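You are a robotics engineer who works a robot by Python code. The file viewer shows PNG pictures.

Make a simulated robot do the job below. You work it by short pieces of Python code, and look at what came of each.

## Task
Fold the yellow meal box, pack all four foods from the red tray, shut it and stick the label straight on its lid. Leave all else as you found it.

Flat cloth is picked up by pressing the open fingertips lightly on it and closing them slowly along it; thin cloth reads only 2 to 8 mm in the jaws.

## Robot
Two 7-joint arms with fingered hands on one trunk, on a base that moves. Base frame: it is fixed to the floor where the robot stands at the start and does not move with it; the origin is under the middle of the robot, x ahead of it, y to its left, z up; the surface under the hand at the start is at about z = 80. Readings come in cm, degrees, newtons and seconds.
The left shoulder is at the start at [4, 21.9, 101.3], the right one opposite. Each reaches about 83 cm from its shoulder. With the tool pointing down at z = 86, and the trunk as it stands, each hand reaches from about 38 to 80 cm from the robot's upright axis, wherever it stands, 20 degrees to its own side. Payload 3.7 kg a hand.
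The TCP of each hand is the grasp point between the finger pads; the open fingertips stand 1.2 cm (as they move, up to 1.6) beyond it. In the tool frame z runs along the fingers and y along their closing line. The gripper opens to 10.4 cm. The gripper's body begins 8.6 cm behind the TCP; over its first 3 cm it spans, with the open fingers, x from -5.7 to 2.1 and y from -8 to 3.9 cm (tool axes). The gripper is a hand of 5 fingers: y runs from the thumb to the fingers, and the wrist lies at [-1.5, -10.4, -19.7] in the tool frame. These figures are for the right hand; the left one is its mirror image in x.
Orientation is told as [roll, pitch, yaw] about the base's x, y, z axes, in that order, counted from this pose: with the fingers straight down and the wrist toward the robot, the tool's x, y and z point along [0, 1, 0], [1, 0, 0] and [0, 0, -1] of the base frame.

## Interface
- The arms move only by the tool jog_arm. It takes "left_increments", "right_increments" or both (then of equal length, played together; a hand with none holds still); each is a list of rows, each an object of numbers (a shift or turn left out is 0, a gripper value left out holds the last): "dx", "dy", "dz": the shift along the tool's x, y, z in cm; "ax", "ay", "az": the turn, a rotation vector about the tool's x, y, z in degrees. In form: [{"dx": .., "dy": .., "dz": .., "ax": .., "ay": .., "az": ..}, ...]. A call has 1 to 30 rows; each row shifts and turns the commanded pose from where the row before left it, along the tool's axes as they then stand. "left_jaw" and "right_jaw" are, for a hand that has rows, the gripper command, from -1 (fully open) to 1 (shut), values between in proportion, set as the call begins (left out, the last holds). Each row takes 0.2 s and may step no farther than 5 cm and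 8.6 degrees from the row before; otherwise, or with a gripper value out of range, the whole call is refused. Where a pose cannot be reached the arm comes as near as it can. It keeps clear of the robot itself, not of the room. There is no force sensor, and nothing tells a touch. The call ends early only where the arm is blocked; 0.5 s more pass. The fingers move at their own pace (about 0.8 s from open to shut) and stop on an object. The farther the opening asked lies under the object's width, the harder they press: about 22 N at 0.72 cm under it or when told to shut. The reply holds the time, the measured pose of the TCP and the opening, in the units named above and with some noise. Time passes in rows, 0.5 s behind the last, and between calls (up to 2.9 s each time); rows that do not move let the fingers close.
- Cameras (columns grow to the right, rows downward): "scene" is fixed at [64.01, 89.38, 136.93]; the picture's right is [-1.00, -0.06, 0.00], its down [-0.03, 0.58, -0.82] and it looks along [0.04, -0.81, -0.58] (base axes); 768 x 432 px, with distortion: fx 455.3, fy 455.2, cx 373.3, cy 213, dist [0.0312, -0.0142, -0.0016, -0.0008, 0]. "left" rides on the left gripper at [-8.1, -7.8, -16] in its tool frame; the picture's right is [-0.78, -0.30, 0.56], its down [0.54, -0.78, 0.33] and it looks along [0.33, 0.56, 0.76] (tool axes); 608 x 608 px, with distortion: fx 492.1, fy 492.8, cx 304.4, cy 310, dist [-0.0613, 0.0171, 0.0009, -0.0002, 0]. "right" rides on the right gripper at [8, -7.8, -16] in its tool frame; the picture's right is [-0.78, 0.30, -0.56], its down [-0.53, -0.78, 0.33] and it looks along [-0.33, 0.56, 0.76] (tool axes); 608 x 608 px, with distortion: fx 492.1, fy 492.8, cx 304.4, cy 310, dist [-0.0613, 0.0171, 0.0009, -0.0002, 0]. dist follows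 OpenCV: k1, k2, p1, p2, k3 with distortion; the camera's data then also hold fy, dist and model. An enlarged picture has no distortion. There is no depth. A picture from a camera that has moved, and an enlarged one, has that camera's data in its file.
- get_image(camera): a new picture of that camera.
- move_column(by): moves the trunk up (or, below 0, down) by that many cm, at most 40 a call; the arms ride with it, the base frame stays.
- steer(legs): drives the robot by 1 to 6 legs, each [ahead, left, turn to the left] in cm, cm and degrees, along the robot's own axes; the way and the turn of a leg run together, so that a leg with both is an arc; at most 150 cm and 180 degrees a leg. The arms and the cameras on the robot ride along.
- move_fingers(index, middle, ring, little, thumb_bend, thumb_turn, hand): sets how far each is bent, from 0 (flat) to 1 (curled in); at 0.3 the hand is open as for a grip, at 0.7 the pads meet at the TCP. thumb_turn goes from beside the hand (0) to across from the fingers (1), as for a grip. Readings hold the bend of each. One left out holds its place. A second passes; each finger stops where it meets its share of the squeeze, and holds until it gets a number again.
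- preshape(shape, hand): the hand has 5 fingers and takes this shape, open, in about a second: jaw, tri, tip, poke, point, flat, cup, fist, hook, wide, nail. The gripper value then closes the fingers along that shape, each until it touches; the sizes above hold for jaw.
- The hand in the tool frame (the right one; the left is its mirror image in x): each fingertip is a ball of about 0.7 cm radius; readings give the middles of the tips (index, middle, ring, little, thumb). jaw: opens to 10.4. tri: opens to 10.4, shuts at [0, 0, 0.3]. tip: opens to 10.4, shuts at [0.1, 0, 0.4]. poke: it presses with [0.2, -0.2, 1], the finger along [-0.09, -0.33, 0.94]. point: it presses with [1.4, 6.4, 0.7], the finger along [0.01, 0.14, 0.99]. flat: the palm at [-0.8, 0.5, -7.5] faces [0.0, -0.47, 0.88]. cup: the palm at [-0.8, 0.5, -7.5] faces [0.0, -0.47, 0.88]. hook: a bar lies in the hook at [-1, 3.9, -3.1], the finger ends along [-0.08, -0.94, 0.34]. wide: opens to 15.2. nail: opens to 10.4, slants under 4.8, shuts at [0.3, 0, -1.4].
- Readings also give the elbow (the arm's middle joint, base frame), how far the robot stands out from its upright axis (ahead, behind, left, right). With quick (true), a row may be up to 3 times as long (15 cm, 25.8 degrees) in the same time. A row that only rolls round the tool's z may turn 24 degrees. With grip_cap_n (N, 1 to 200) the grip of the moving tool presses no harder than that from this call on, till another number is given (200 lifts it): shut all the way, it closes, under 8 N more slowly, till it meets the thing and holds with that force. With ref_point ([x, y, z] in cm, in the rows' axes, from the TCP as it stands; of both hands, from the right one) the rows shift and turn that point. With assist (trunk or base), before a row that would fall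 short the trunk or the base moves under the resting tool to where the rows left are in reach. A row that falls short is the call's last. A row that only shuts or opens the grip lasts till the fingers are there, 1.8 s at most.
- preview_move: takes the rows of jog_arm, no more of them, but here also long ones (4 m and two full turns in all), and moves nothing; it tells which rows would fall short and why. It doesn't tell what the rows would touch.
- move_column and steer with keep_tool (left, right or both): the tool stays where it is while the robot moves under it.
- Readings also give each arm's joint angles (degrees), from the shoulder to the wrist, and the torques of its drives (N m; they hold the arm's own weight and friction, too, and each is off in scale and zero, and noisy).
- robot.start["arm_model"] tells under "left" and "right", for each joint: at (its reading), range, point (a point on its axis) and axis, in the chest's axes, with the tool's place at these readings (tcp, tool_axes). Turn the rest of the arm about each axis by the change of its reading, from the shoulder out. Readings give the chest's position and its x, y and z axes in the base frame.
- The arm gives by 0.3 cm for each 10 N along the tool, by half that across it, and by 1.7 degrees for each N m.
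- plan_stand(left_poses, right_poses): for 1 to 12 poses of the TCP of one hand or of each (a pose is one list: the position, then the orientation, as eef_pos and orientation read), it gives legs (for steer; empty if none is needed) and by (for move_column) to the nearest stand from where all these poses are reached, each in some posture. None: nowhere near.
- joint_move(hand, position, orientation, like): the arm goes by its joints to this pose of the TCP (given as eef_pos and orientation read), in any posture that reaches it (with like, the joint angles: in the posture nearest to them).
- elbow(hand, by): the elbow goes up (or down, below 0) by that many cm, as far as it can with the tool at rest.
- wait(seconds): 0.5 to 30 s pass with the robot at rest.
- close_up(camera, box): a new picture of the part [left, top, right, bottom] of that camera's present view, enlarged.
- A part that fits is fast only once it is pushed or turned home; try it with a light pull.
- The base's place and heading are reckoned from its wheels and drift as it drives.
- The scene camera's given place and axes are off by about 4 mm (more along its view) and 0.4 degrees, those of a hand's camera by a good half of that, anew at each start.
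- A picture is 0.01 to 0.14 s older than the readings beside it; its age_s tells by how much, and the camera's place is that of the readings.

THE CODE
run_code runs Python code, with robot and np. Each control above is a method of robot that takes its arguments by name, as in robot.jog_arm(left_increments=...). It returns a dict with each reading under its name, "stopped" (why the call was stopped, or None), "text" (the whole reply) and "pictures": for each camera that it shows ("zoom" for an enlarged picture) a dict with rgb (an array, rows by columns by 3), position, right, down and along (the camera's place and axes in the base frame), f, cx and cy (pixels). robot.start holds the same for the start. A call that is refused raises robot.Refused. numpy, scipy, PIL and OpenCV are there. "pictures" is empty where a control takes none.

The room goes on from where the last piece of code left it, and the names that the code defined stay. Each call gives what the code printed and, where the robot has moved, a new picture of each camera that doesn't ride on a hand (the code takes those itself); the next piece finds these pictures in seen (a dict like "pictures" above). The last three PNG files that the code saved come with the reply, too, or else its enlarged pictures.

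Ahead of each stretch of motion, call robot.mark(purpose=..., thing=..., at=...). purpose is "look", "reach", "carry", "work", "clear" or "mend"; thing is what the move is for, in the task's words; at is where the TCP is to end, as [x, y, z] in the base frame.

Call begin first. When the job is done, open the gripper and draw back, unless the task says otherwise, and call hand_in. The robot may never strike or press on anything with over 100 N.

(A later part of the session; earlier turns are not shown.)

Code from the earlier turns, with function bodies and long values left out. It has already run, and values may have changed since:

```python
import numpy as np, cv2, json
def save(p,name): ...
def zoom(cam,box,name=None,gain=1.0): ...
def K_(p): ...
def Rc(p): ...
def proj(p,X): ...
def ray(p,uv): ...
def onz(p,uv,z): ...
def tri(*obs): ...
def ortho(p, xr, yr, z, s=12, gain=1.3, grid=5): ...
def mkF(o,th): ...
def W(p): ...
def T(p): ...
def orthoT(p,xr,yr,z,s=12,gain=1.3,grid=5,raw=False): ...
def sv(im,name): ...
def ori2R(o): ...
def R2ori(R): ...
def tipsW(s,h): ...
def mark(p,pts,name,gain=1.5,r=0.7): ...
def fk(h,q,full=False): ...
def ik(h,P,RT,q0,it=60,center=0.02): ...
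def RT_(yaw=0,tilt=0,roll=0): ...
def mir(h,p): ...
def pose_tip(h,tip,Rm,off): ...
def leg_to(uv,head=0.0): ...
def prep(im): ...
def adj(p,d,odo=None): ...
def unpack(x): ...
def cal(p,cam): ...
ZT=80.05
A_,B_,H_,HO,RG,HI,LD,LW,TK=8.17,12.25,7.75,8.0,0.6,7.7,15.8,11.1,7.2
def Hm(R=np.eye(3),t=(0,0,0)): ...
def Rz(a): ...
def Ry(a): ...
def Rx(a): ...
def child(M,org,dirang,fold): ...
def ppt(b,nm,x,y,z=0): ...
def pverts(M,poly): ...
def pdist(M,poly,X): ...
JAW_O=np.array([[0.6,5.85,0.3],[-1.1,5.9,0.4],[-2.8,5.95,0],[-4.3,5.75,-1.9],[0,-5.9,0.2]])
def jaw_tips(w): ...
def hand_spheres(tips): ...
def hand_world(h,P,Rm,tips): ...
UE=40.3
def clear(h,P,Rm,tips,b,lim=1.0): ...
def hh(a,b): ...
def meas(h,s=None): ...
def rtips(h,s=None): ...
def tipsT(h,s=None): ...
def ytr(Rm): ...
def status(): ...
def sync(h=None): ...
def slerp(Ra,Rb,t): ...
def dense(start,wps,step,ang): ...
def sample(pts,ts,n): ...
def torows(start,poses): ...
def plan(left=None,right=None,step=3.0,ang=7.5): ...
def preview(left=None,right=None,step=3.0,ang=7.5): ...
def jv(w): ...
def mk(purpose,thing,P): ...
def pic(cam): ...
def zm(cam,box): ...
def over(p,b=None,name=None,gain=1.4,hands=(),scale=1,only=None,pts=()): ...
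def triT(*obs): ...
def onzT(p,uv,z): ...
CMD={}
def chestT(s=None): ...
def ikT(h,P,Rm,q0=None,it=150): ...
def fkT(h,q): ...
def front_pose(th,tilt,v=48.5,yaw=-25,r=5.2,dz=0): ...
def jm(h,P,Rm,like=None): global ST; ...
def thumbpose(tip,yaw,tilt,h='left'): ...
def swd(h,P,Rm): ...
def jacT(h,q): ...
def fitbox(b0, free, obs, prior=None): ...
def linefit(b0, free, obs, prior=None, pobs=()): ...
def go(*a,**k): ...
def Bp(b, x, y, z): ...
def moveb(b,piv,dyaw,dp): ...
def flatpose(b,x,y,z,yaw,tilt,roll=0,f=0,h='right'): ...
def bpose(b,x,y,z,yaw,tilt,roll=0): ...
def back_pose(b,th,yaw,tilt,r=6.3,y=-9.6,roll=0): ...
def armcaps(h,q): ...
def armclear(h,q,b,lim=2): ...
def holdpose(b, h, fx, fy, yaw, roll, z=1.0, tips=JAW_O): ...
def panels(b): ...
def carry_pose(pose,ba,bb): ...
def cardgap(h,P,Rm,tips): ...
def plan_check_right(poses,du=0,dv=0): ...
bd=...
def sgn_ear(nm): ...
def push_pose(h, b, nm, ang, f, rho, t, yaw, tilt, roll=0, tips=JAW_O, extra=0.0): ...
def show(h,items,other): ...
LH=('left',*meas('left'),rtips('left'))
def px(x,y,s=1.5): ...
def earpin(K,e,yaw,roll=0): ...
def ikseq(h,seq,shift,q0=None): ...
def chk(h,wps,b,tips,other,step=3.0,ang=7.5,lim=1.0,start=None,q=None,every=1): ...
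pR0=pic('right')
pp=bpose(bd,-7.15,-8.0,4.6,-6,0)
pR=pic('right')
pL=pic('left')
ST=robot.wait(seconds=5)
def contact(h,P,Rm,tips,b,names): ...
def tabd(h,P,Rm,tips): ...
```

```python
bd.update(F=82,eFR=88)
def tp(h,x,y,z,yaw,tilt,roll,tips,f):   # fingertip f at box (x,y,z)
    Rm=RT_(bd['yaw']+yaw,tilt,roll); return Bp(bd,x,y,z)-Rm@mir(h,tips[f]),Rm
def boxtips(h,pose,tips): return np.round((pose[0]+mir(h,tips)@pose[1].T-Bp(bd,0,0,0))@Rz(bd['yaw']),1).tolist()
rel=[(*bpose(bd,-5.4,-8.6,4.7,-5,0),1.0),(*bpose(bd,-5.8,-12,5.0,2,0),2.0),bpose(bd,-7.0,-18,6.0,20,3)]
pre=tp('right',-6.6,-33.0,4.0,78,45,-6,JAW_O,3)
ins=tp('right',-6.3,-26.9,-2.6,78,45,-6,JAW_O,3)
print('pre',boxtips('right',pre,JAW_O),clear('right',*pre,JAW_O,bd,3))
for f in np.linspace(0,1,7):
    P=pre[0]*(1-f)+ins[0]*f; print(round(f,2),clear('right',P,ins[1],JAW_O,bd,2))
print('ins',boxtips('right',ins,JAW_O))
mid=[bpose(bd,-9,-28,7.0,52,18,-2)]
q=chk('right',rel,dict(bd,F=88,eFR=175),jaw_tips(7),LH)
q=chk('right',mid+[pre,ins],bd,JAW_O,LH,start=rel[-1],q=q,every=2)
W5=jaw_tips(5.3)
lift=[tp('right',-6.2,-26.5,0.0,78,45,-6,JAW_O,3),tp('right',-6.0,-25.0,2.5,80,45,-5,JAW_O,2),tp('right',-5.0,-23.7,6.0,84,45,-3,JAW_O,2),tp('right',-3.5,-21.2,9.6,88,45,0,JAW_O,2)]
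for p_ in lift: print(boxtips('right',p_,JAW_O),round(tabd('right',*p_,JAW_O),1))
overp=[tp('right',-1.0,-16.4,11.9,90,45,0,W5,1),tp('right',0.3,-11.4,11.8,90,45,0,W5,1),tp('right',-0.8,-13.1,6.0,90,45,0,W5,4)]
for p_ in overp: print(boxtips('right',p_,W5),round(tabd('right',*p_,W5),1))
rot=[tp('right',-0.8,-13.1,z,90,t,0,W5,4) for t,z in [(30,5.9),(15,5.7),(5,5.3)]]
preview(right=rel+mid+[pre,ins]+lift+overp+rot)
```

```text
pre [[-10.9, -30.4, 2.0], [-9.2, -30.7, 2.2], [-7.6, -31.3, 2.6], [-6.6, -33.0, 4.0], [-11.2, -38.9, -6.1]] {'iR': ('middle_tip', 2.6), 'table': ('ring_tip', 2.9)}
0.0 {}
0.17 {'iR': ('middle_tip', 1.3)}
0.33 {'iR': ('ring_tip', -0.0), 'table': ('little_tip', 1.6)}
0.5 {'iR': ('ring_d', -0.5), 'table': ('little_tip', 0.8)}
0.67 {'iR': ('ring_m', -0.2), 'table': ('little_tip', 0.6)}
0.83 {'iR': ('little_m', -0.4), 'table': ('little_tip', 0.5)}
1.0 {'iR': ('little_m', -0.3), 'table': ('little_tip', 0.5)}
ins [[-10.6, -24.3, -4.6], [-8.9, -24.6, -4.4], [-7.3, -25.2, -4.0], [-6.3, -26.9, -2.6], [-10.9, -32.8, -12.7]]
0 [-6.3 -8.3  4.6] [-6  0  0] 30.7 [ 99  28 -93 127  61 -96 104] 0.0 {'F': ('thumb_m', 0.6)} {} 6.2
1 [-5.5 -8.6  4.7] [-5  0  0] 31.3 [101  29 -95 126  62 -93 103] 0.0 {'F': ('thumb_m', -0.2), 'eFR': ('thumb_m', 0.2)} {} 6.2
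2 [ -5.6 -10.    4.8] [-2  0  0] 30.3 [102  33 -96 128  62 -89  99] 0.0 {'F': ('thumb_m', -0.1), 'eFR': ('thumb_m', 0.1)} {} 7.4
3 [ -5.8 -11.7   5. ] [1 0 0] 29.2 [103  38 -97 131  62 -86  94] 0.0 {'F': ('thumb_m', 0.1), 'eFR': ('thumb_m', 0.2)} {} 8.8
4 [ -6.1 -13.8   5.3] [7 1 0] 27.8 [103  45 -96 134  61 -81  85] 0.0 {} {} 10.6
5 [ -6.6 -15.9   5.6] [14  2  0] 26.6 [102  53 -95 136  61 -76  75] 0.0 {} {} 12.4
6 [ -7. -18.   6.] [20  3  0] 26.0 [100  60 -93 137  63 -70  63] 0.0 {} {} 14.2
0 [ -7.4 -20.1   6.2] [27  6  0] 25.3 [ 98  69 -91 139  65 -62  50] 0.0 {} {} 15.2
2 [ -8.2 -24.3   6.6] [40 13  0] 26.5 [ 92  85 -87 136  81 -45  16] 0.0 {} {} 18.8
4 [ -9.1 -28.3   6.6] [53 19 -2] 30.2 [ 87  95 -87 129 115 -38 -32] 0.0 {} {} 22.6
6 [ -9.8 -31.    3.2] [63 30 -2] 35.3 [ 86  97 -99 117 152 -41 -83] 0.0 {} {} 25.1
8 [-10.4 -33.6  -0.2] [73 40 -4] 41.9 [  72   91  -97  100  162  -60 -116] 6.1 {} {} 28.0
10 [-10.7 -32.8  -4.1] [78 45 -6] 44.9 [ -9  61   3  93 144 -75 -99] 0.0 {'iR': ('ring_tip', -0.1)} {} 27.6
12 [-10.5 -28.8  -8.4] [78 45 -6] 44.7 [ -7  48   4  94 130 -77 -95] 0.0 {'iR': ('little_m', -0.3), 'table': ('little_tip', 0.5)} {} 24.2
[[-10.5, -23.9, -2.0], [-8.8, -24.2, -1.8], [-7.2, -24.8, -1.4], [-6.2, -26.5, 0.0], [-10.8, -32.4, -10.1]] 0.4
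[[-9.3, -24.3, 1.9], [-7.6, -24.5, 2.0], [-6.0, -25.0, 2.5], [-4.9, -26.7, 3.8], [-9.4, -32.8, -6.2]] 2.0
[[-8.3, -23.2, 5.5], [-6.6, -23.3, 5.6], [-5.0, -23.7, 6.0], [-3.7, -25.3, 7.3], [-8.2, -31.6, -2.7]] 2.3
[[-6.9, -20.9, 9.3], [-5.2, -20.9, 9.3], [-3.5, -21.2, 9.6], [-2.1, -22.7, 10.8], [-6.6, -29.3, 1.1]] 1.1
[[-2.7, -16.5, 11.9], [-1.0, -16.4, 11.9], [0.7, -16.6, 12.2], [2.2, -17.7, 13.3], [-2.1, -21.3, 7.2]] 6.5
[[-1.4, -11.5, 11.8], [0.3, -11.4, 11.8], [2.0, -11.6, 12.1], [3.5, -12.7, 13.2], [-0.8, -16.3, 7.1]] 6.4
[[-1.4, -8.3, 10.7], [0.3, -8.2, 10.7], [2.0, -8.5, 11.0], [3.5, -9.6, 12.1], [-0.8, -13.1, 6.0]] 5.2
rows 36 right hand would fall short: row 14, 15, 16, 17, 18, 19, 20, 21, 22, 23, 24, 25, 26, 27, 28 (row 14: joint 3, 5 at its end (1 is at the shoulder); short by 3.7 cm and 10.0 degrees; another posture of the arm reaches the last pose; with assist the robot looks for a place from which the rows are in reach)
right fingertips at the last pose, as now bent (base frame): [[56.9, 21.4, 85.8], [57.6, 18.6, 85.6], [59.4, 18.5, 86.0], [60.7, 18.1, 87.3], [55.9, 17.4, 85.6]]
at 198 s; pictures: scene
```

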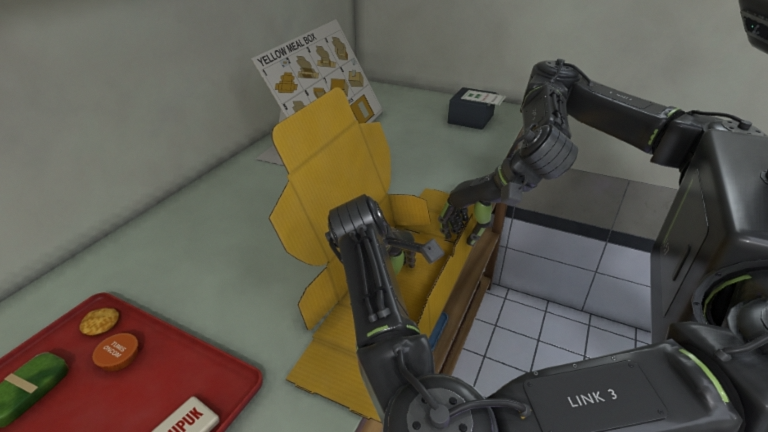

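```python
pre=tp('right',-7.2,-33.5,1.5,78,45,-6,JAW_O,3)
low=tp('right',-6.7,-31.6,-2.3,78,45,-6,JAW_O,3)
ins=tp('right',-6.3,-27.2,-2.7,78,45,-6,JAW_O,3)
for q0 in [[20,80,-40,97,150,-62,-105],[0,70,-15,97,145,-62,-105],[-15,60,5,97,135,-62,-105]]:
    q,e=ikT('right',*pre,q0);print('pre',np.round(q),e)
    qq=q
    for nm,p_ in [('low',low),('ins',ins)]+[('lift',x) for x in lift]+[('over',x) for x in overp]+[('rot',x) for x in rot]:
        qq,e=ikT('right',*p_,qq);print('  ',nm,np.round(qq).astype(int),round(e,1),swd('right',*p_))
for a,b_ in [(pre,low),(low,ins)]:
  for f in np.linspace(0,1,5):
    P=a[0]*(1-f)+b_[0]*f; print(round(f,2),clear('right',P,ins[1],JAW_O,bd,2))
```

```text
pre [ -11.   73.   -7.   89.  160.  -74. -113.] 0.02005383758033127
   low [  -7   61   -4   87  145  -77 -107] 0.0 47.1
   ins [  -7   53   -1   93  136  -73 -100] 0.0 44.9
   lift [ -7  51   4  98 133 -74 -93] 0.0 43.2
   lift [  0  51   5  97 131 -78 -85] 0.0 43.3
   lift [  9  50   2  97 131 -82 -77] 0.0 43.6
   lift [ 21  48  -4  95 130 -85 -67] 0.0 44.2
   over [ 38  40 -14  92 124 -82 -59] 0.0 45.4
   over [ 40  35 -18  92 118 -78 -56] 0.0 45.2
   over [ 40  31 -20  94 115 -76 -56] 0.0 44.7
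   rot [ 49  33 -29  96 106 -78 -47] 0.0 43.9
   rot [ 58  33 -39  96  99 -82 -39] 0.0 43.7
   rot [ 65  32 -47  96  95 -85 -34] 0.0 43.8
pre [ -12.   65.    3.   89.  149.  -78. -104.] 0.00977741011463808
   low [  -7   55    2   87  139  -80 -102] 0.0 47.1
   ins [ -7  49   3  93 131 -77 -97] 0.0 44.9
   lift [ -7  48   7  98 129 -77 -90] 0.0 43.2
   lift [  0  48   8  97 129 -80 -83] 0.0 43.3
   lift [  9  48   4  97 129 -84 -75] 0.0 43.6
   lift [ 21  47  -3  95 128 -86 -67] 0.0 44.2
   over [ 37  40 -13  92 123 -83 -59] 0.0 45.4
   over [ 40  34 -17  92 118 -79 -56] 0.0 45.2
   over [ 39  31 -19  94 114 -76 -55] 0.0 44.7
   rot [ 48  33 -28  96 106 -78 -47] 0.0 43.9
   rot [ 58  33 -39  96  98 -82 -39] 0.0 43.7
   rot [ 65  32 -47  96  95 -85 -34] 0.0 43.8
pre [-10.  57.  10.  89. 140. -83. -97.] 0.00293319902821145
   low [ -7  50   8  87 132 -84 -98] 0.0 47.1
   ins [ -6  45   7  93 127 -80 -94] 0.0 44.9
   lift [ -6  44  10  98 125 -80 -88] 0.0 43.2
   lift [  1  46  10  97 126 -83 -81] 0.0 43.3
   lift [ 10  47   5  97 127 -85 -74] 0.0 43.6
   lift [ 21  46  -1  95 127 -87 -66] 0.0 44.2
   over [ 37  39 -12  92 122 -84 -58] 0.0 45.4
   over [ 40  33 -16  92 117 -80 -56] 0.0 45.2
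   over [ 39  30 -19  94 114 -77 -55] 0.0 44.7
   rot [ 48  33 -28  96 105 -79 -46] 0.0 43.9
   rot [ 58  33 -38  96  98 -83 -39] 0.0 43.7
   rot [ 64  32 -47  96  94 -85 -34] 0.0 43.8
0.0 {'table': ('little_tip', 1.9)}
0.25 {'table': ('little_tip', 1.3)}
0.5 {'table': ('little_tip', 1.1)}
0.75 {'table': ('little_tip', 1.0)}
1.0 {'table': ('little_tip', 0.9)}
0.0 {'table': ('little_tip', 0.9)}
0.25 {'table': ('little_tip', 0.8)}
0.5 {'iR': ('little_m', 1.3), 'table': ('little_tip', 0.7)}
0.75 {'iR': ('little_m', 0.6), 'table': ('little_tip', 0.6)}
1.0 {'iR': ('little_m', 0.0), 'table': ('little_tip', 0.5)}
at 198 s; pictures: none, as the robot has not moved
```

```python
qpre,_=ikT('right',*pre,[0,70,-15,97,145,-62,-105])
for m in [bpose(bd,-8,-22,7.0,28,4),bpose(bd,-10,-27,8.0,42,8)]:
    q=None
    for P,Rm in sample(*dense(CMD['right'],rel+[m],3,7.5),10): q,e=ikT('right',P,Rm,q)
    print('from',np.round(q))
    for f in np.linspace(0,1,11):
        qq=q*(1-f)+qpre*f;P,Rm,pts=fkT('right',qq)
        print(round(f,1),np.round(P-Bp(bd,0,0,0),1),np.round(ytr(Rm)),clear('right',P,Rm,JAW_O,bd,3),'elbow',np.round(pts[3]))
```

```text
from [ 98.  73. -88. 138.  72. -63.  43.]
0.0 [ -8. -22.   7.] [28.  4.  0.] {} elbow [ 14.  -6. 103.]
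0.1 [ -8.4 -22.6   5. ] [36. -1.  1.] {} elbow [ 14.  -6. 101.]
0.2 [ -9.  -23.1   3.2] [44. -5.  4.] {'oR': ('middle_tip', 1.3), 'iR': ('ring_tip', 1.6), 'table': ('middle_tip', 1.5)} elbow [14. -5. 99.]
0.3 [ -9.6 -23.5   1.6] [53. -5.  8.] {'oR': ('middle_tip', -0.3), 'iR': ('ring_tip', -0.0), 'table': ('middle_tip', -0.1)} elbow [14. -5. 97.]
0.4 [-10.2 -24.    0.3] [62. -2. 12.] {'oR': ('index_tip', -0.7), 'iR': ('ring_d', -0.1), 'table': ('ring_tip', -1.2)} elbow [13. -5. 95.]
0.5 [-10.7 -24.7  -0.8] [70.  4. 15.] {'oR': ('middle_d', -0.5), 'iR': ('little_tip', -0.6), 'table': ('little_tip', -0.4)} elbow [12. -5. 93.]
0.6 [-11.1 -25.7  -1.8] [77. 13. 16.] {'oR': ('middle_m', -0.3), 'iR': ('little_tip', -0.7), 'table': ('little_tip', -0.7)} elbow [11. -5. 92.]
0.7 [-11.3 -27.1  -2.6] [83. 22. 14.] {'oR': ('middle_d', 1.1), 'iR': ('little_tip', -0.8), 'table': ('little_tip', -0.2)} elbow [ 9. -5. 90.]
0.8 [-11.3 -29.1  -3.4] [85. 31.  9.] {'iR': ('ring_d', -0.7), 'table': ('little_tip', 0.3)} elbow [ 7. -5. 89.]
0.9 [-11.3 -31.8  -3.9] [83. 39.  2.] {'iR': ('ring_d', -0.4), 'table': ('little_tip', 1.0)} elbow [ 4. -5. 88.]
1.0 [-11.4 -35.4  -4.3] [78. 45. -6.] {'iR': ('ring_tip', 2.5), 'table': ('little_tip', 1.9)} elbow [ 2. -5. 88.]
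from [ 95.  88. -84. 134.  94. -53.   5.]
0.0 [-10. -27.   8.] [42.  8.  0.] {} elbow [  5.  -8. 102.]
0.1 [ -9.7 -27.5   6.6] [49.  5.  0.] {} elbow [  7.  -8. 102.]
0.2 [ -9.6 -27.7   5.3] [56.  4.  2.] {} elbow [  8.  -7. 101.]
0.3 [ -9.5 -27.8   4. ] [62.  4.  4.] {} elbow [  9.  -7. 100.]
0.4 [ -9.5 -27.8   2.7] [69.  7.  5.] {'oR': ('index_tip', 2.8), 'iR': ('middle_tip', 2.1), 'table': ('ring_tip', 2.5)} elbow [ 9. -7. 98.]
0.5 [ -9.6 -27.9   1.5] [75. 12.  7.] {'oR': ('index_tip', 2.3), 'iR': ('middle_tip', 1.3), 'table': ('ring_tip', 1.7)} elbow [ 9. -7. 96.]
0.6 [ -9.7 -28.2   0.4] [80. 18.  7.] {'oR': ('middle_tip', 2.2), 'iR': ('middle_tip', 0.8), 'table': ('ring_tip', 1.3)} elbow [ 9. -6. 94.]
0.7 [ -9.8 -29.   -0.8] [83. 25.  5.] {'oR': ('middle_tip', 2.8), 'iR': ('middle_tip', 0.3), 'table': ('ring_tip', 1.1)} elbow [ 8. -6. 92.]
0.8 [-10.1 -30.4  -2. ] [84. 32.  2.] {'iR': ('middle_tip', 0.2), 'table': ('ring_tip', 1.2)} elbow [ 6. -6. 91.]
0.9 [-10.6 -32.5  -3.2] [82. 39. -1.] {'iR': ('ring_tip', -0.2), 'table': ('little_tip', 1.5)} elbow [ 4. -5. 89.]
1.0 [-11.4 -35.4  -4.3] [78. 45. -6.] {'iR': ('ring_tip', 2.5), 'table': ('little_tip', 1.9)} elbow [ 2. -5. 88.]
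at 198 s; pictures: none, as the robot has not moved
```

```python
pre2=(pre[0]+[-0.6,-0.5,5.0],pre[1])
qpre,e=ikT('right',*pre2,[0,65,-5,92,145,-75,-100]);print(np.round(qpre),e)
m=bpose(bd,-9,-24.5,8.5,34,5)
q=None
for P,Rm in sample(*dense(CMD['right'],rel+[m],3,7.5),10): q,e=ikT('right',P,Rm,q)
mn=9
for f in np.linspace(0,1,11):
    qq=q*(1-f)+qpre*f;P,Rm,pts=fkT('right',qq);c=clear('right',P,Rm,JAW_O,bd,5)
    mn=min([mn]+[v[1] for v in c.values()])
    print(round(f,1),np.round(P-Bp(bd,0,0,0),1),np.round(ytr(Rm)),c)
if mn>2:
    mk('clear','yellow meal box: right front ear',m[0])
    go(right=rel[:2],rj=jv(7),quiet=True)
    go(right=rel[2:]+[m],rj=-1)
    pR=pic('right');pL=pic('left')
    over(pR,bd,'r.png',scale=1.5);over(pL,bd,'l.png',scale=1.5)
```

```text
[-16.  63.  16.  94. 146. -81. -94.] 0.0045248972620214965
0.0 [ -9.  -24.5   8.5] [34.  5.  0.] {}
0.1 [ -9.1 -24.7   7.2] [41.  2.  1.] {}
0.2 [ -9.3 -24.8   6.1] [49. -0.  3.] {'oR': ('middle_tip', 4.8), 'iR': ('middle_tip', 4.8), 'table': ('middle_tip', 5.0)}
0.3 [ -9.5 -24.8   5.1] [57.  1.  6.] {'oR': ('middle_tip', 3.8), 'iR': ('middle_tip', 3.8), 'table': ('middle_tip', 4.0)}
0.4 [ -9.8 -25.    4.3] [64.  4.  8.] {'oR': ('middle_tip', 3.2), 'iR': ('middle_tip', 3.2), 'table': ('ring_tip', 3.5)}
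0.5 [-10.1 -25.4   3.5] [71.  9. 10.] {'oR': ('middle_tip', 2.9), 'iR': ('middle_tip', 3.0), 'table': ('ring_tip', 3.2)}
0.6 [-10.3 -26.2   2.8] [77. 16. 10.] {'oR': ('middle_tip', 3.0), 'iR': ('middle_tip', 2.9), 'table': ('ring_tip', 3.3)}
0.7 [-10.5 -27.6   2.2] [82. 24.  9.] {'oR': ('middle_tip', 3.6), 'iR': ('middle_tip', 3.1), 'table': ('ring_tip', 3.7)}
0.8 [-10.8 -29.6   1.6] [83. 31.  5.] {'iR': ('middle_tip', 3.5), 'table': ('ring_tip', 4.2)}
0.9 [-11.3 -32.4   1. ] [82. 39.  0.] {'iR': ('ring_tip', 3.9), 'table': ('ring_tip', 4.8)}
1.0 [-12.  -35.9   0.7] [78. 45. -6.] {}
t 201.1 stopped None
left P [46.45 53.24 81.3 ] ytr [-89.9   1.4   0.7] err [ 0.15 -0.11  0.75] [-0.9 -0.7  0.1] w 9.12 q [ 82  39 -79  92 108 -65 -42] tau [9.32, -0.17, 2.67, 1.54, -0.39, -0.74, -0.03]
   tips [[45.89, 47.53, 81.13], [47.62, 47.33, 81.06], [49.24, 47.18, 81.47], [50.59, 47.63, 83.35], [46.44, 58.88, 81.1]] bend [0.31, 0.3, 0.3, 0.32, 0.38, 0.97]
right P [36.31 24.1  88.79] ytr [34.1  5.   0. ] err [-0.11 -0.18  0.24] [ 0.  -0.   0.1] w 9.86 q [ 95  80 -80 136  84 -61  26] tau [5.35, -1.19, 5.35, -1.48, -0.39, 0.29, -0.02]
   tips [[40.76, 27.91, 89.03], [41.83, 26.47, 88.85], [42.78, 25.31, 89.37], [43.31, 23.59, 91.2], [31.46, 20.8, 88.04]] bend [0.3, 0.3, 0.3, 0.31, 0.33, 0.97]
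at 201 s; pictures: scene, r.png, l.png
```

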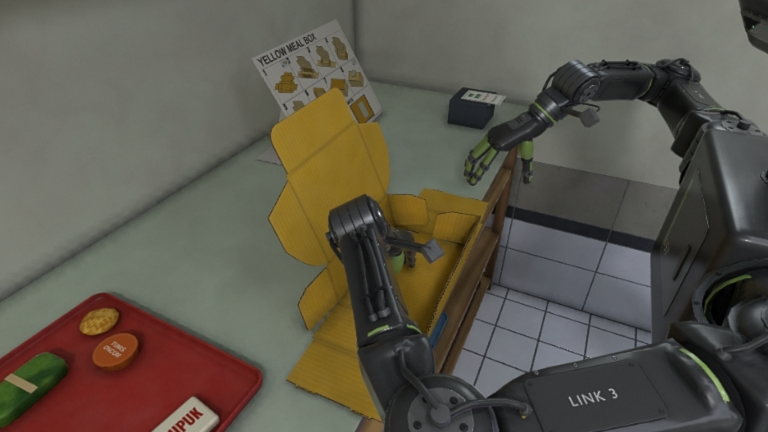

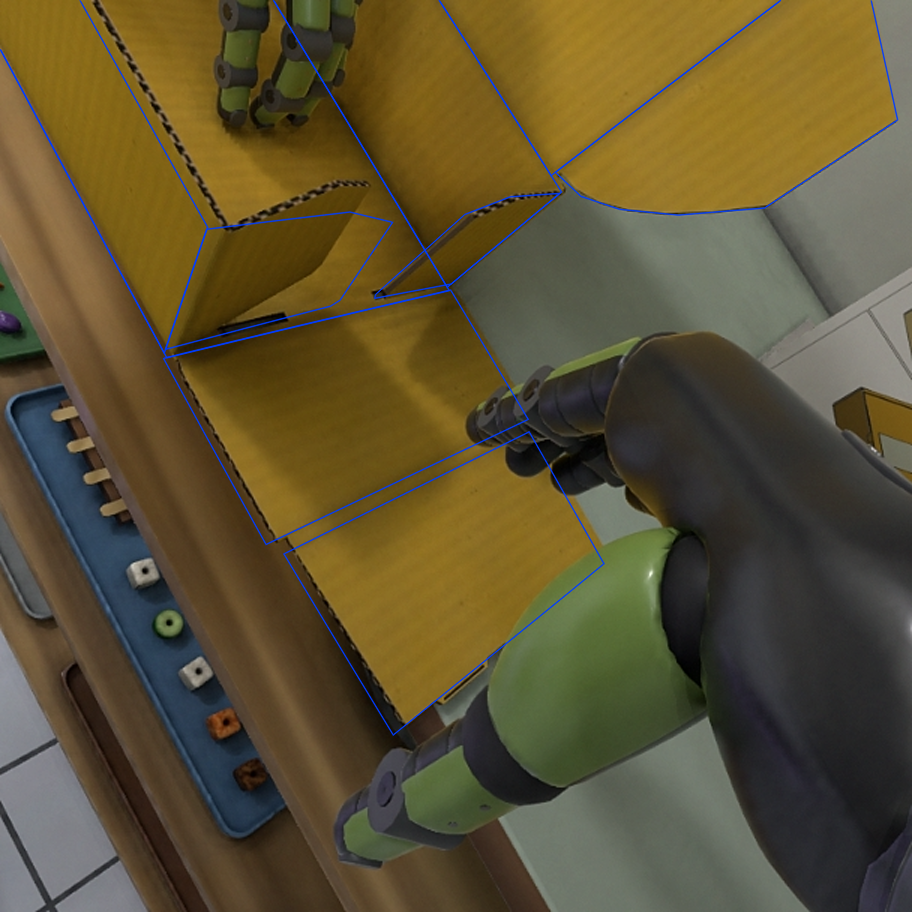

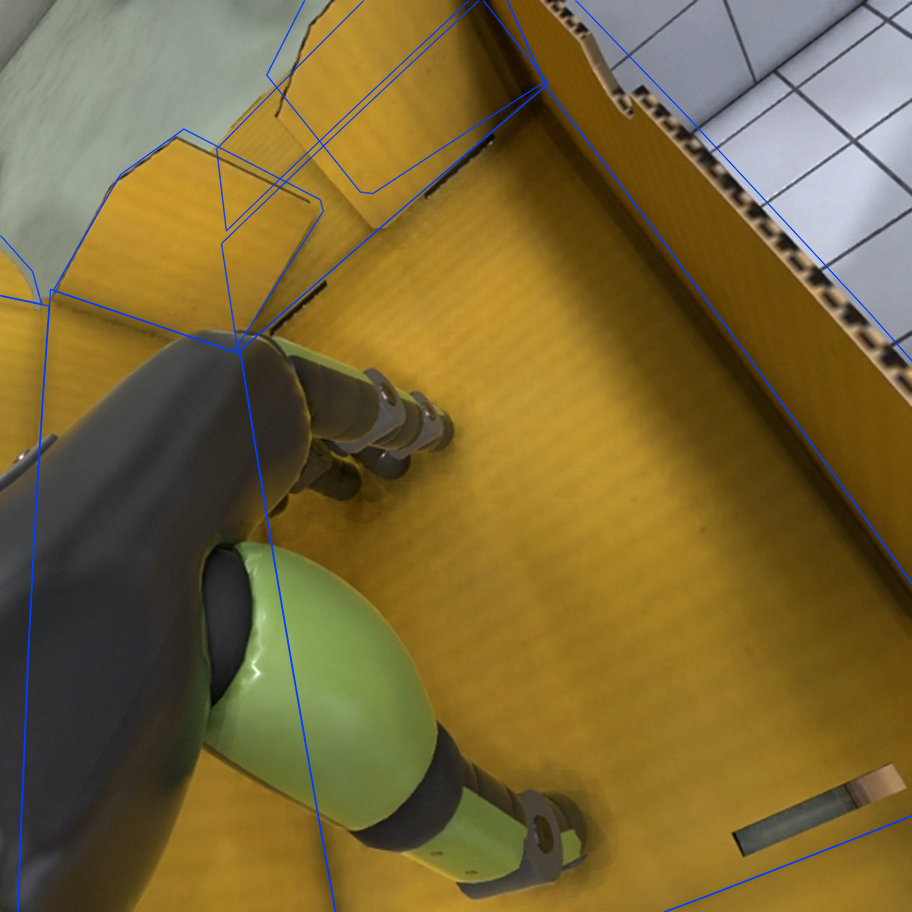

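```python
obs=[(pR,'F',H_,12.05,px(227,228)),(pR,'eFR',7.75,-6.1,px(368,184)),(pR,'eKR',7.75,6.1,px(470,214)),(pR,'eKR',7.75,.65,px(379,296)),(pR,'K',H_,-12.05,px(562,192)),
 (pR,'iR',HI,-7.6,px(403,724)),(pR,'oR',HO,-8.3,px(276,538)),(pR,'floor',-2.65,-11.68,px(286,318)),(pR,'floor',-5.9,-11.68,px(219,331)),
 (pL,'eFR',7.75,-6.1,px(277,116)),(pL,'eFR',7.75,-.65,px(372,227)),(pL,'eKR',7.75,6.1,px(178,138)),(pL,'floor',-2.65,-11.68,px(426,196)),(pL,'floor',2.65,-11.68,px(326,284)),(pL,'floor',-2.65,11.68,px(738,844)),(pL,'floor',-5.9,11.68,px(899,776))]
b1=fitbox(bd,['u','v','yaw','F','K','eFR','eKR'],obs)
bd.update(b1)
for uv in [(432,704),(505,825),(545,905)]: print(onzT(pR,px(*uv),ZT))
zr=zm('right',[220,420,400,600]);over(zr,bd,'z.png',gain=1.8)
```

```text
{'u': 45.53, 'v': 48.79, 'yaw': 0.87, 'F': 83.89, 'K': 77.21, 'eFR': 102.65, 'eKR': 84.55} res cm [0.03 0.07 0.05 0.1  0.16 0.18 0.16 0.12 0.07 0.13 0.05 0.11 0.07 0.07 0.04 0.1 ]
[40.01 20.18 80.05]
[40.14 14.79 80.05]
[39.89 11.48 80.05]
at 203 s; pictures: z.png
```

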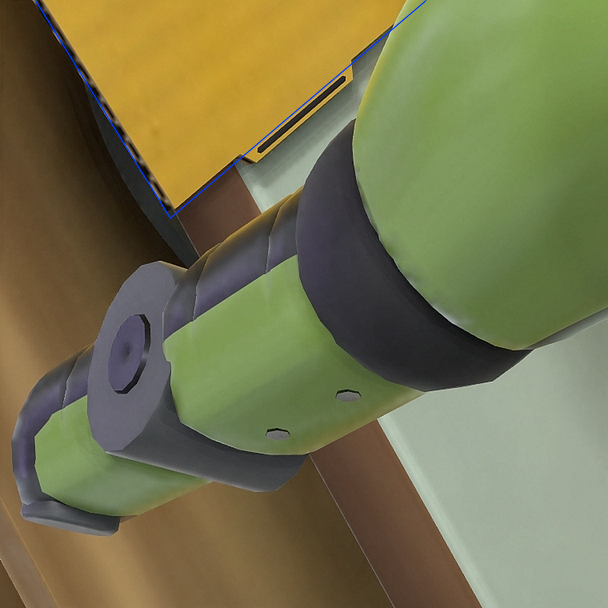

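```python
E=[np.array([40.2,v,z]) for v in range(0,50,5) for z in [80.05,75.05]]
over(pR0,bd,'r0.png',scale=1.5,gain=1.8,pts=E)
zs=zm('scene',[430,130,570,290]);over(zs,None,'z.png',gain=1.8,pts=E)
over(pR,None,'r.png',scale=1.5,gain=1.8,pts=E)
```

```text
at 205 s; pictures: r0.png, z.png, r.png
```

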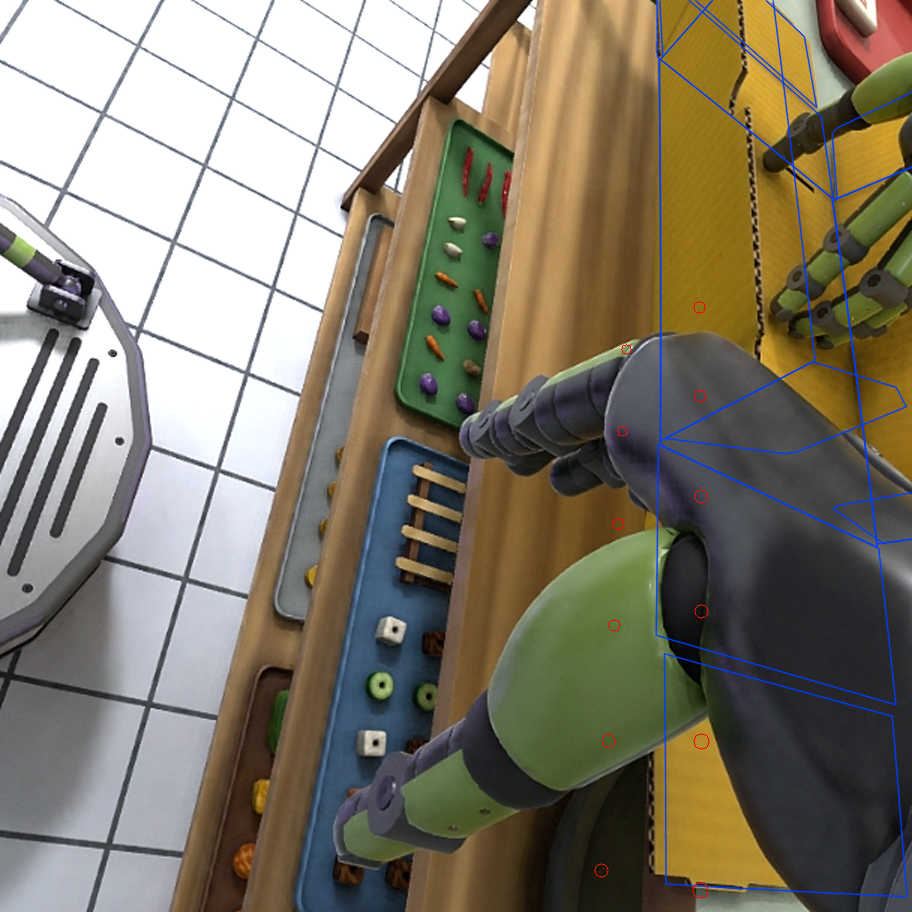

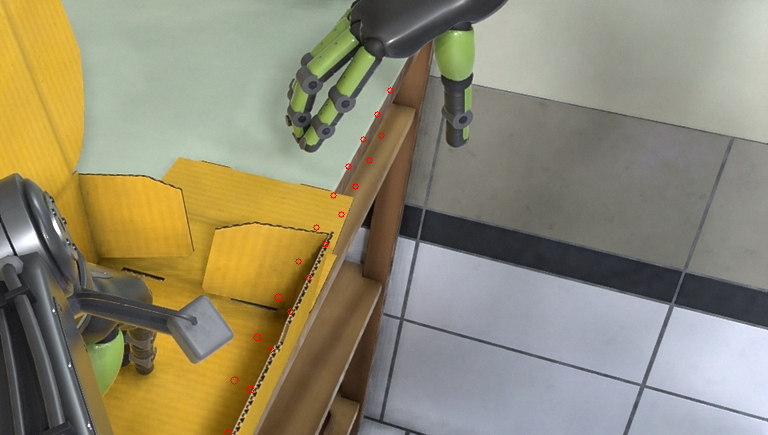

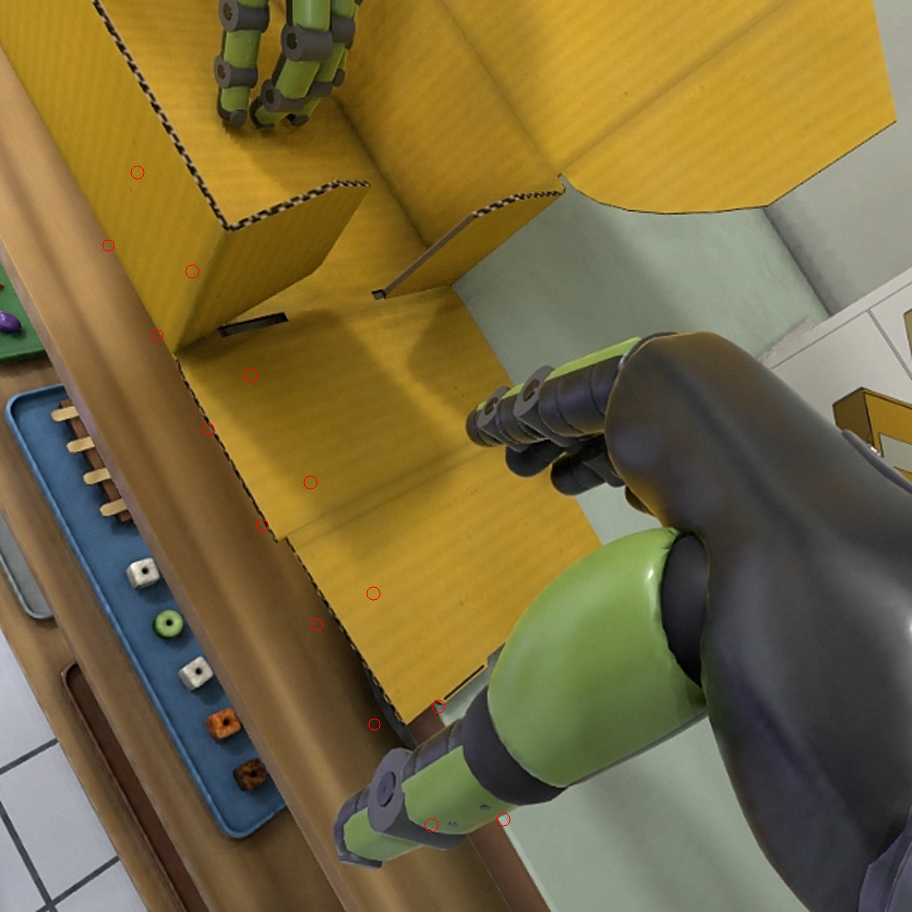

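```python
def plane(p,a,b_):
    r=ray(p,[a,b_]);n=np.cross(r[0],r[1]);return n/np.linalg.norm(n),np.array(p['position'])
n,c=plane(pR0,px(497,270),px(408,880))
for uv in [(414,112),(380,165),(345,250)]:
    r=ray(zs,[uv])[0];o=np.array(zs['position']);t=n@(c-o)/(n@r);print('shelf edge',T(o+t*r))
n,c=plane(pR0,px(508,270),px(432,880))
for uv in [(414,107),(378,165),(343,250)]:
    r=ray(zs,[uv])[0];o=np.array(zs['position']);t=n@(c-o)/(n@r);print('shelf edge top',T(o+t*r))
print(T(pR0['position']),T(pR['position']))
for u in [36,38,40,42]:
    r=ray(pR0,[px(548,860)])[0];o=T(pR0['position']);d=T(np.array(pR0['position'])+r)-o;print('plate rim if u',u,o+d*(u-o[0])/d[0])
```

```text
shelf edge [ 43.27 -44.3   53.94]
shelf edge [ 44.78 -33.19  51.48]
shelf edge [43.37 -9.25 54.17]
shelf edge top [ 42.22 -35.15  59.65]
shelf edge top [ 43.55 -23.41  57.39]
shelf edge top [42.42 -2.38 59.01]
[17.05 21.7  99.67] [ 23.82  25.53 104.39]
plate rim if u 36 [36.   20.29 76.78]
plate rim if u 38 [38.   20.14 74.37]
plate rim if u 40 [40.   19.99 71.95]
plate rim if u 42 [42.   19.84 69.54]
at 205 s; pictures: none, as the robot has not moved
```

```python
UE=40.15
pre=tp('right',-7.6,-33.5,1.5,81,45,-2,JAW_O,3)
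low=tp('right',-7.15,-31.6,-2.3,81,45,-2,JAW_O,3)
ins=tp('right',-6.85,-27.2,-2.7,81,45,-2,JAW_O,3)
for p_ in [pre,low,ins]: print(boxtips('right',p_,JAW_O),clear('right',*p_,JAW_O,bd,2))
pre2=(pre[0]+[-0.6,-0.5,5.0],pre[1])
qpre,e=ikT('right',*pre2,[0,65,-5,92,145,-75,-100]);print(np.round(qpre),e)
q=np.array(ST['right_joint angles'])
for f in np.linspace(0,1,6):
    qq=q*(1-f)+qpre*f;P,Rm,pts=fkT('right',qq);print(round(f,1),np.round(P-Bp(bd,0,0,0),1),clear('right',P,Rm,JAW_O,bd,4))
mk('reach','yellow meal box: right side wall',ins[0])
jm('right',*pre2,like=qpre)
lift=[tp('right',-6.8,-26.6,0.0,81,45,-2,JAW_O,3),tp('right',-7.0,-25.0,2.5,82,45,-2,JAW_O,2),tp('right',-5.6,-23.7,6.0,85,45,-1,JAW_O,2),tp('right',-3.8,-21.2,9.6,88,45,0,JAW_O,2)]
overp=[tp('right',-1.0,-16.4,11.9,90,45,0,W5,1),tp('right',0.3,-11.4,11.8,90,45,0,W5,1),tp('right',-0.8,-13.1,6.0,90,45,0,W5,4)]
rot=[tp('right',-0.8,-13.1,z,90,t,0,W5,4) for t,z in [(30,5.9),(15,5.7),(5,5.3)]]
preview(right=[pre,low,ins]+lift+overp+rot)
pR=pic('right');over(pR,bd,'r.png',scale=1.5,pts=E)
```

```text
[[-12.1, -31.1, -0.2], [-10.4, -31.3, -0.1], [-8.8, -31.8, 0.2], [-7.6, -33.5, 1.5], [-12.6, -39.6, -8.4]] {'table': ('little_tip', 1.6)}
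[[-11.7, -29.2, -4.0], [-10.0, -29.4, -3.9], [-8.4, -29.9, -3.6], [-7.2, -31.6, -2.3], [-12.1, -37.7, -12.2]] {'table': ('palm', 0.6)}
[[-11.4, -24.8, -4.4], [-9.7, -25.0, -4.3], [-8.1, -25.5, -4.0], [-6.9, -27.2, -2.7], [-11.8, -33.3, -12.6]] {'iR': ('little_m', 0.0), 'table': ('palm', 0.3)}
[ -8.  65.  10.  90. 147. -86. -91.] 0.004126775351544823
0.0 [ -9.3 -24.8   9. ] {}
0.2 [ -9.5 -25.8   6.6] {}
0.4 [-10.  -26.5   4.7] {'oR': ('middle_tip', 3.6), 'iR': ('middle_tip', 3.4), 'table': ('middle_tip', 3.7)}
0.6 [-10.5 -27.9   3.1] {'oR': ('middle_tip', 3.5), 'iR': ('ring_tip', 3.0), 'table': ('ring_tip', 3.2)}
0.8 [-11.1 -30.9   1.9] {'iR': ('ring_tip', 3.5)}
1.0 [-12.1 -36.2   0.9] {}
t 209.4 stopped None
left P [46.45 53.23 81.31] ytr [-90.1   1.5   0.6] err [ 0.14 -0.11  0.76] [-1.  -0.6 -0.1] w 9.31 q [ 82  39 -79  92 108 -65 -42] tau [9.98, -0.69, 1.99, 1.73, -0.21, -0.75, 0.05]
   tips [[45.86, 47.53, 81.15], [47.59, 47.32, 81.08], [49.21, 47.17, 81.49], [50.57, 47.62, 83.36], [46.45, 58.88, 81.1]] bend [0.31, 0.3, 0.3, 0.32, 0.38, 0.97]
right P [33.39 12.44 80.99] ytr [81.8 45.3 -2. ] err [-0.   -0.13 -0.  ] [ 0.3 -0.  -0.1] w 9.86 q [ -7  61  13  90 144 -88 -88] tau [3.72, 14.8, 5.61, 1.73, 0.73, -0.22, -0.04]
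   tips [[33.21, 16.79, 84.91], [35.01, 16.71, 84.89], [36.45, 16.27, 85.42], [37.89, 14.46, 86.54], [32.99, 8.47, 76.62]] bend [0.3, 0.3, 0.3, 0.31, 0.33, 0.97]
rows 21 every row is in reach
right fingertips at the last pose, as now bent (base frame): [[58.3, 23.8, 86.1], [59.9, 23.2, 86.0], [61.4, 22.7, 86.4], [62.7, 21.6, 88.3], [54.4, 12.8, 85.2]]
at 210 s; pictures: scene, r.png
```

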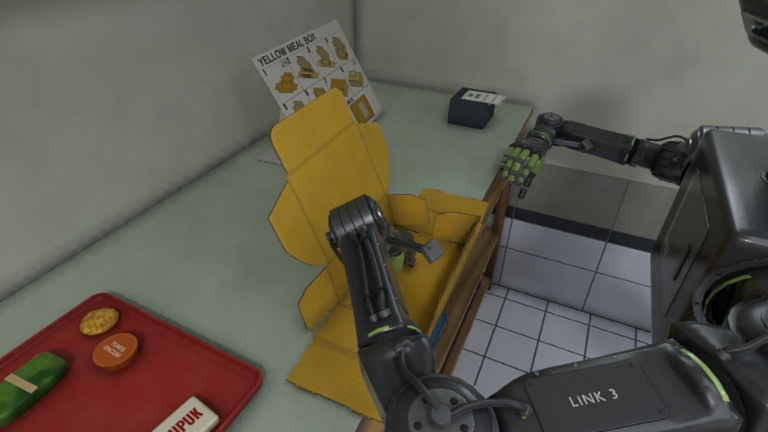

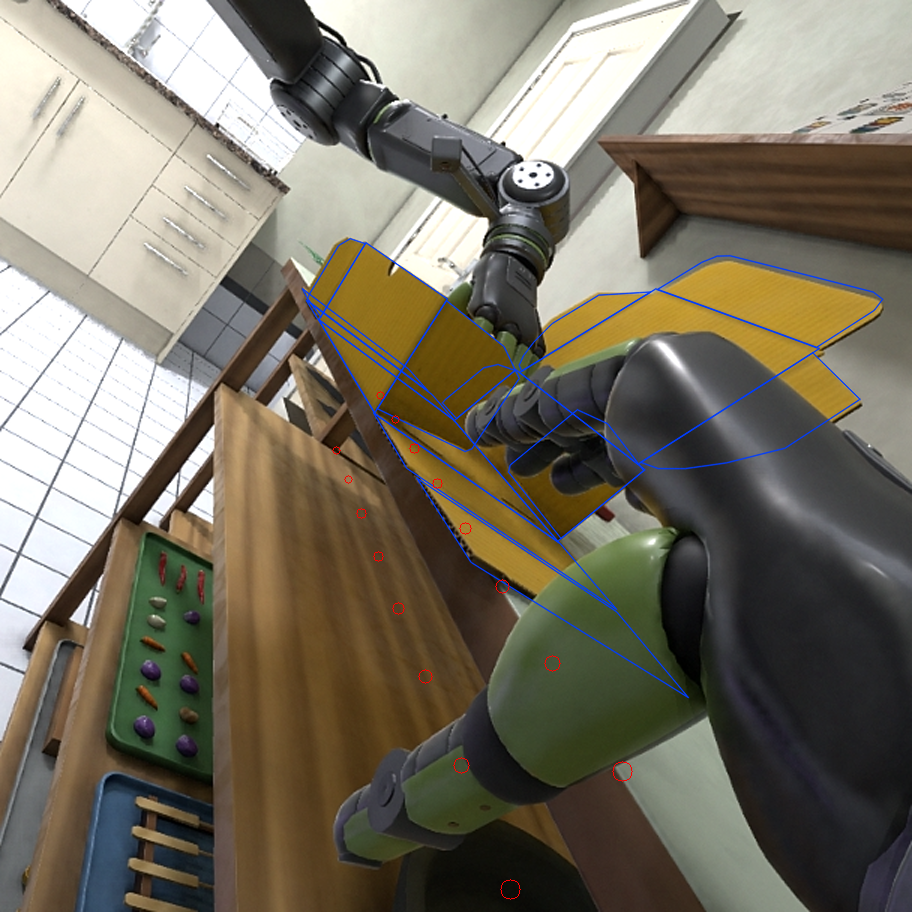

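```python
go(right=[pre,(*low,2.2),(*ins,1.6)],quiet=True)
mk('work','yellow meal box: right side wall',lift[-1][0])
go(right=[(*lift[0],1.4),(*lift[1],1.8),(*lift[2],2.0)])
pR=pic('right');pL=pic('left')
bb=dict(bd,oR=26,iR=16)
over(pR,bb,'r.png',scale=1.5,only=['oR','iR','floor']);over(pL,bb,'l.png',scale=1.5,only=['oR','iR','floor'])
```

```text
t 215.5 stopped None
left P [46.39 53.12 81.34] ytr [-89.9   1.    0.6] err [ 0.09 -0.22  0.79] [-0.5 -0.6  0.1] w 9.23 q [ 82  38 -79  92 108 -66 -41] tau [9.46, 0.83, 2.42, 1.42, -0.23, -0.72, -0.06]
   tips [[45.83, 47.42, 81.13], [47.44, 47.1, 81.16], [49.18, 47.07, 81.46], [50.53, 47.5, 83.34], [46.36, 58.71, 81.14]] bend [0.31, 0.29, 0.3, 0.32, 0.38, 0.97]
right P [37.2  20.87 81.78] ytr [85.8 44.9 -1.1] err [-0.08 -0.14 -0.01] [-0.1 -0.1 -0. ] w 9.86 q [ 12  55  -3  95 136 -82 -78] tau [6.58, 11.31, 5.5, 1.76, 0.79, 0.34, -0.08]
   tips [[36.78, 25.22, 85.68], [38.42, 25.21, 85.71], [40.2, 24.87, 86.07], [41.63, 23.24, 87.24], [37.0, 16.86, 77.44]] bend [0.3, 0.3, 0.3, 0.31, 0.33, 0.97]
at 216 s; pictures: scene, r.png, l.png
```

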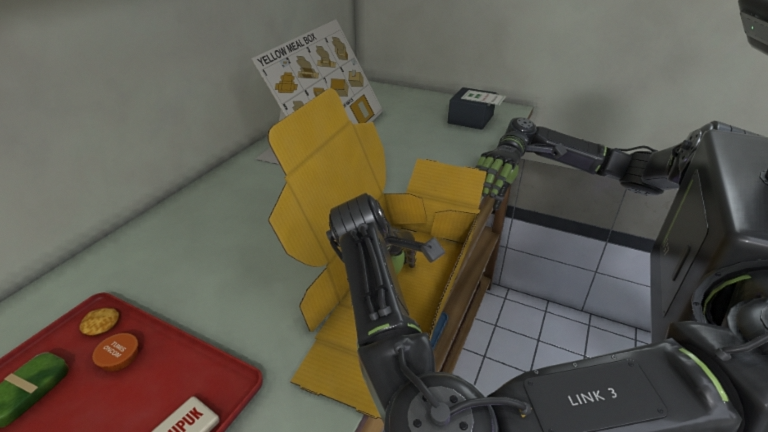

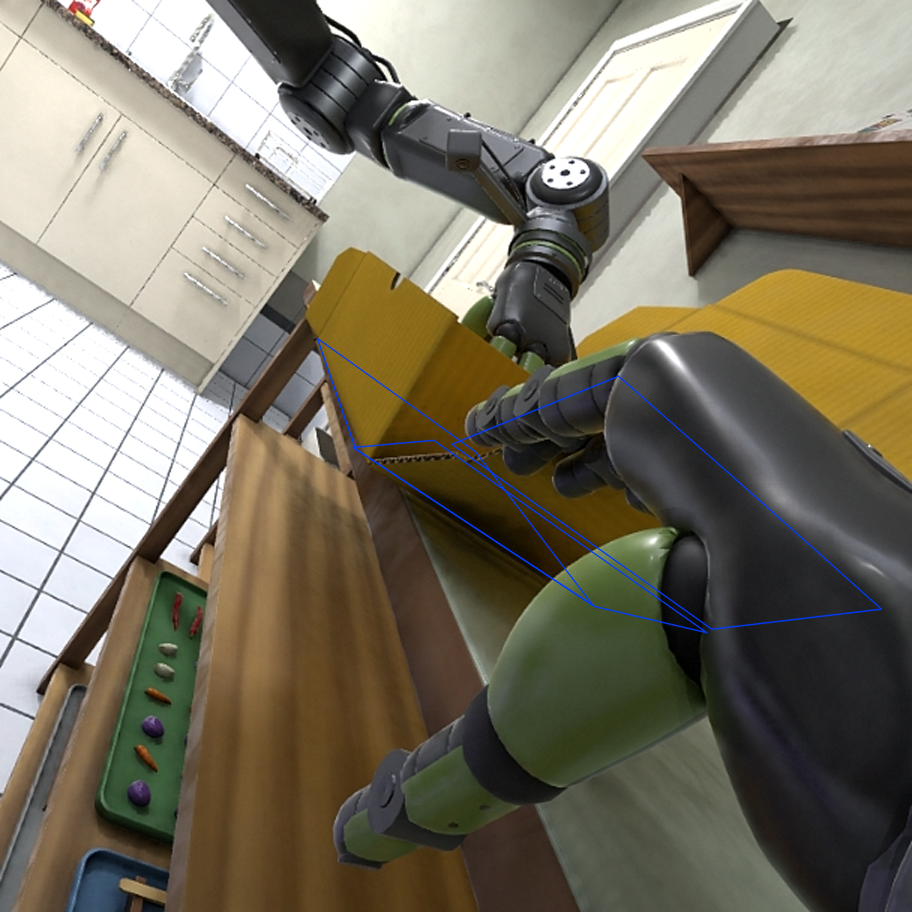

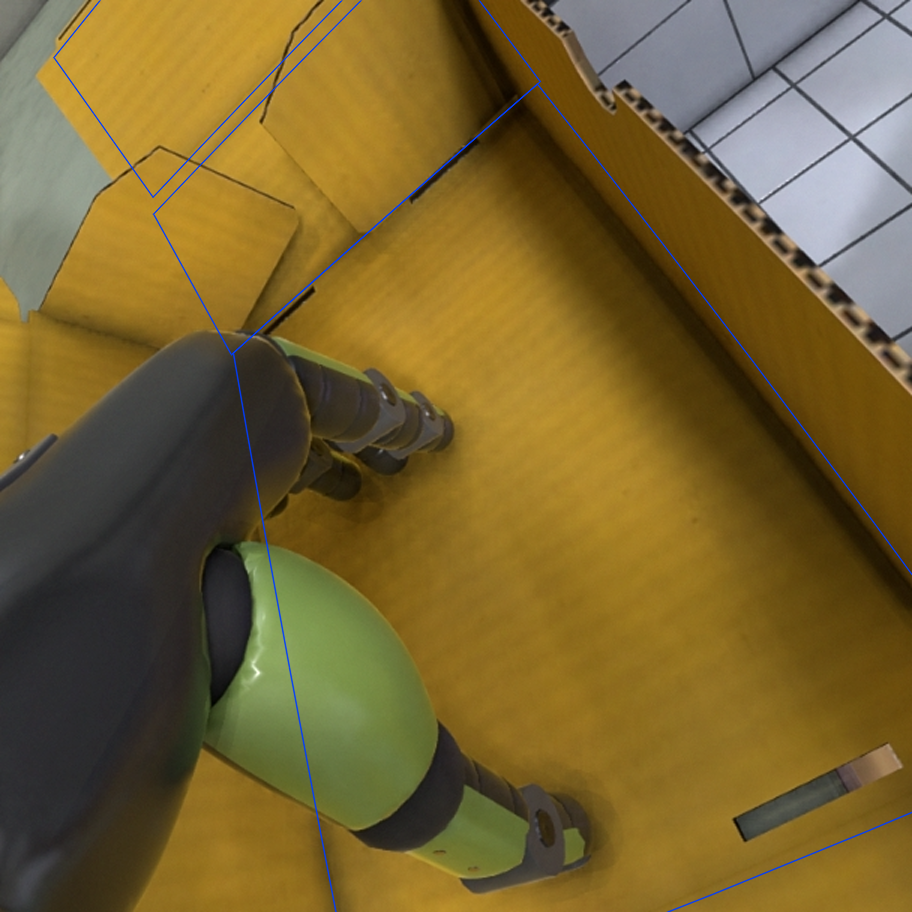

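```python
obs=[(pL,'eFR',7.75,-6.1,px(261,121)),(pL,'eKR',7.75,6.1,px(160,148)),(pL,'floor',-2.65,-11.68,px(411,200)),(pL,'floor',-5.9,-11.68,px(477,142)),(pL,'floor',2.65,-11.68,px(313,290)),(pL,'floor',-2.65,11.68,px(739,829)),(pL,'floor',-5.9,11.68,px(896,753)),
 (pL,'iR',HI,7.6,px(37,76)),(pR,'oR',0,-8.3,px(370,461)),(pR,'oR',HO,-8.3,px(456,456)),(pR,'F',H_,12.05,px(447,343)),(seen and cal(seen['scene'],'scene'),'iR',HI,7.6,(416,159)),(cal(seen['scene'],'scene'),'iR',HI,-7.6,(487,171))]
b1=fitbox(dict(bd,oR=24,iR=14),['u','v','yaw','oR','iR','eFR','eKR'],obs)
bd.update(b1)
print(boxtips('right',meas('right'),rtips('right')),clear('right',*meas('right'),rtips('right'),bd,2))
print(boxtips('left',meas('left'),rtips('left')))
zs=zm('scene',[390,130,550,250]);over(zs,bd,'z.png',gain=1.5,only=['oR','iR'])
zr=zm('right',[230,220,430,420]);over(zr,bd,'zr.png',gain=2.2,only=['oR','iR'])
```

```text
{'u': 45.81, 'v': 48.6, 'yaw': 2.94, 'oR': 26.66, 'iR': 15.88, 'eFR': 105.26, 'eKR': 87.88} res cm [0.11 0.08 0.04 0.09 0.03 0.08 0.04 0.08 0.17 0.06 1.37 0.2  0.29]
[[-10.2, -22.9, 5.6], [-8.6, -23.0, 5.7], [-6.8, -23.4, 6.0], [-5.5, -25.1, 7.2], [-10.4, -31.2, -2.6]] {'iR': ('little_m', -0.1)}
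[[-0.0, -1.2, 1.1], [1.5, -1.6, 1.1], [3.3, -1.7, 1.4], [4.7, -1.3, 3.3], [1.1, 10.1, 1.1]]
at 218 s; pictures: z.png, zr.png
```

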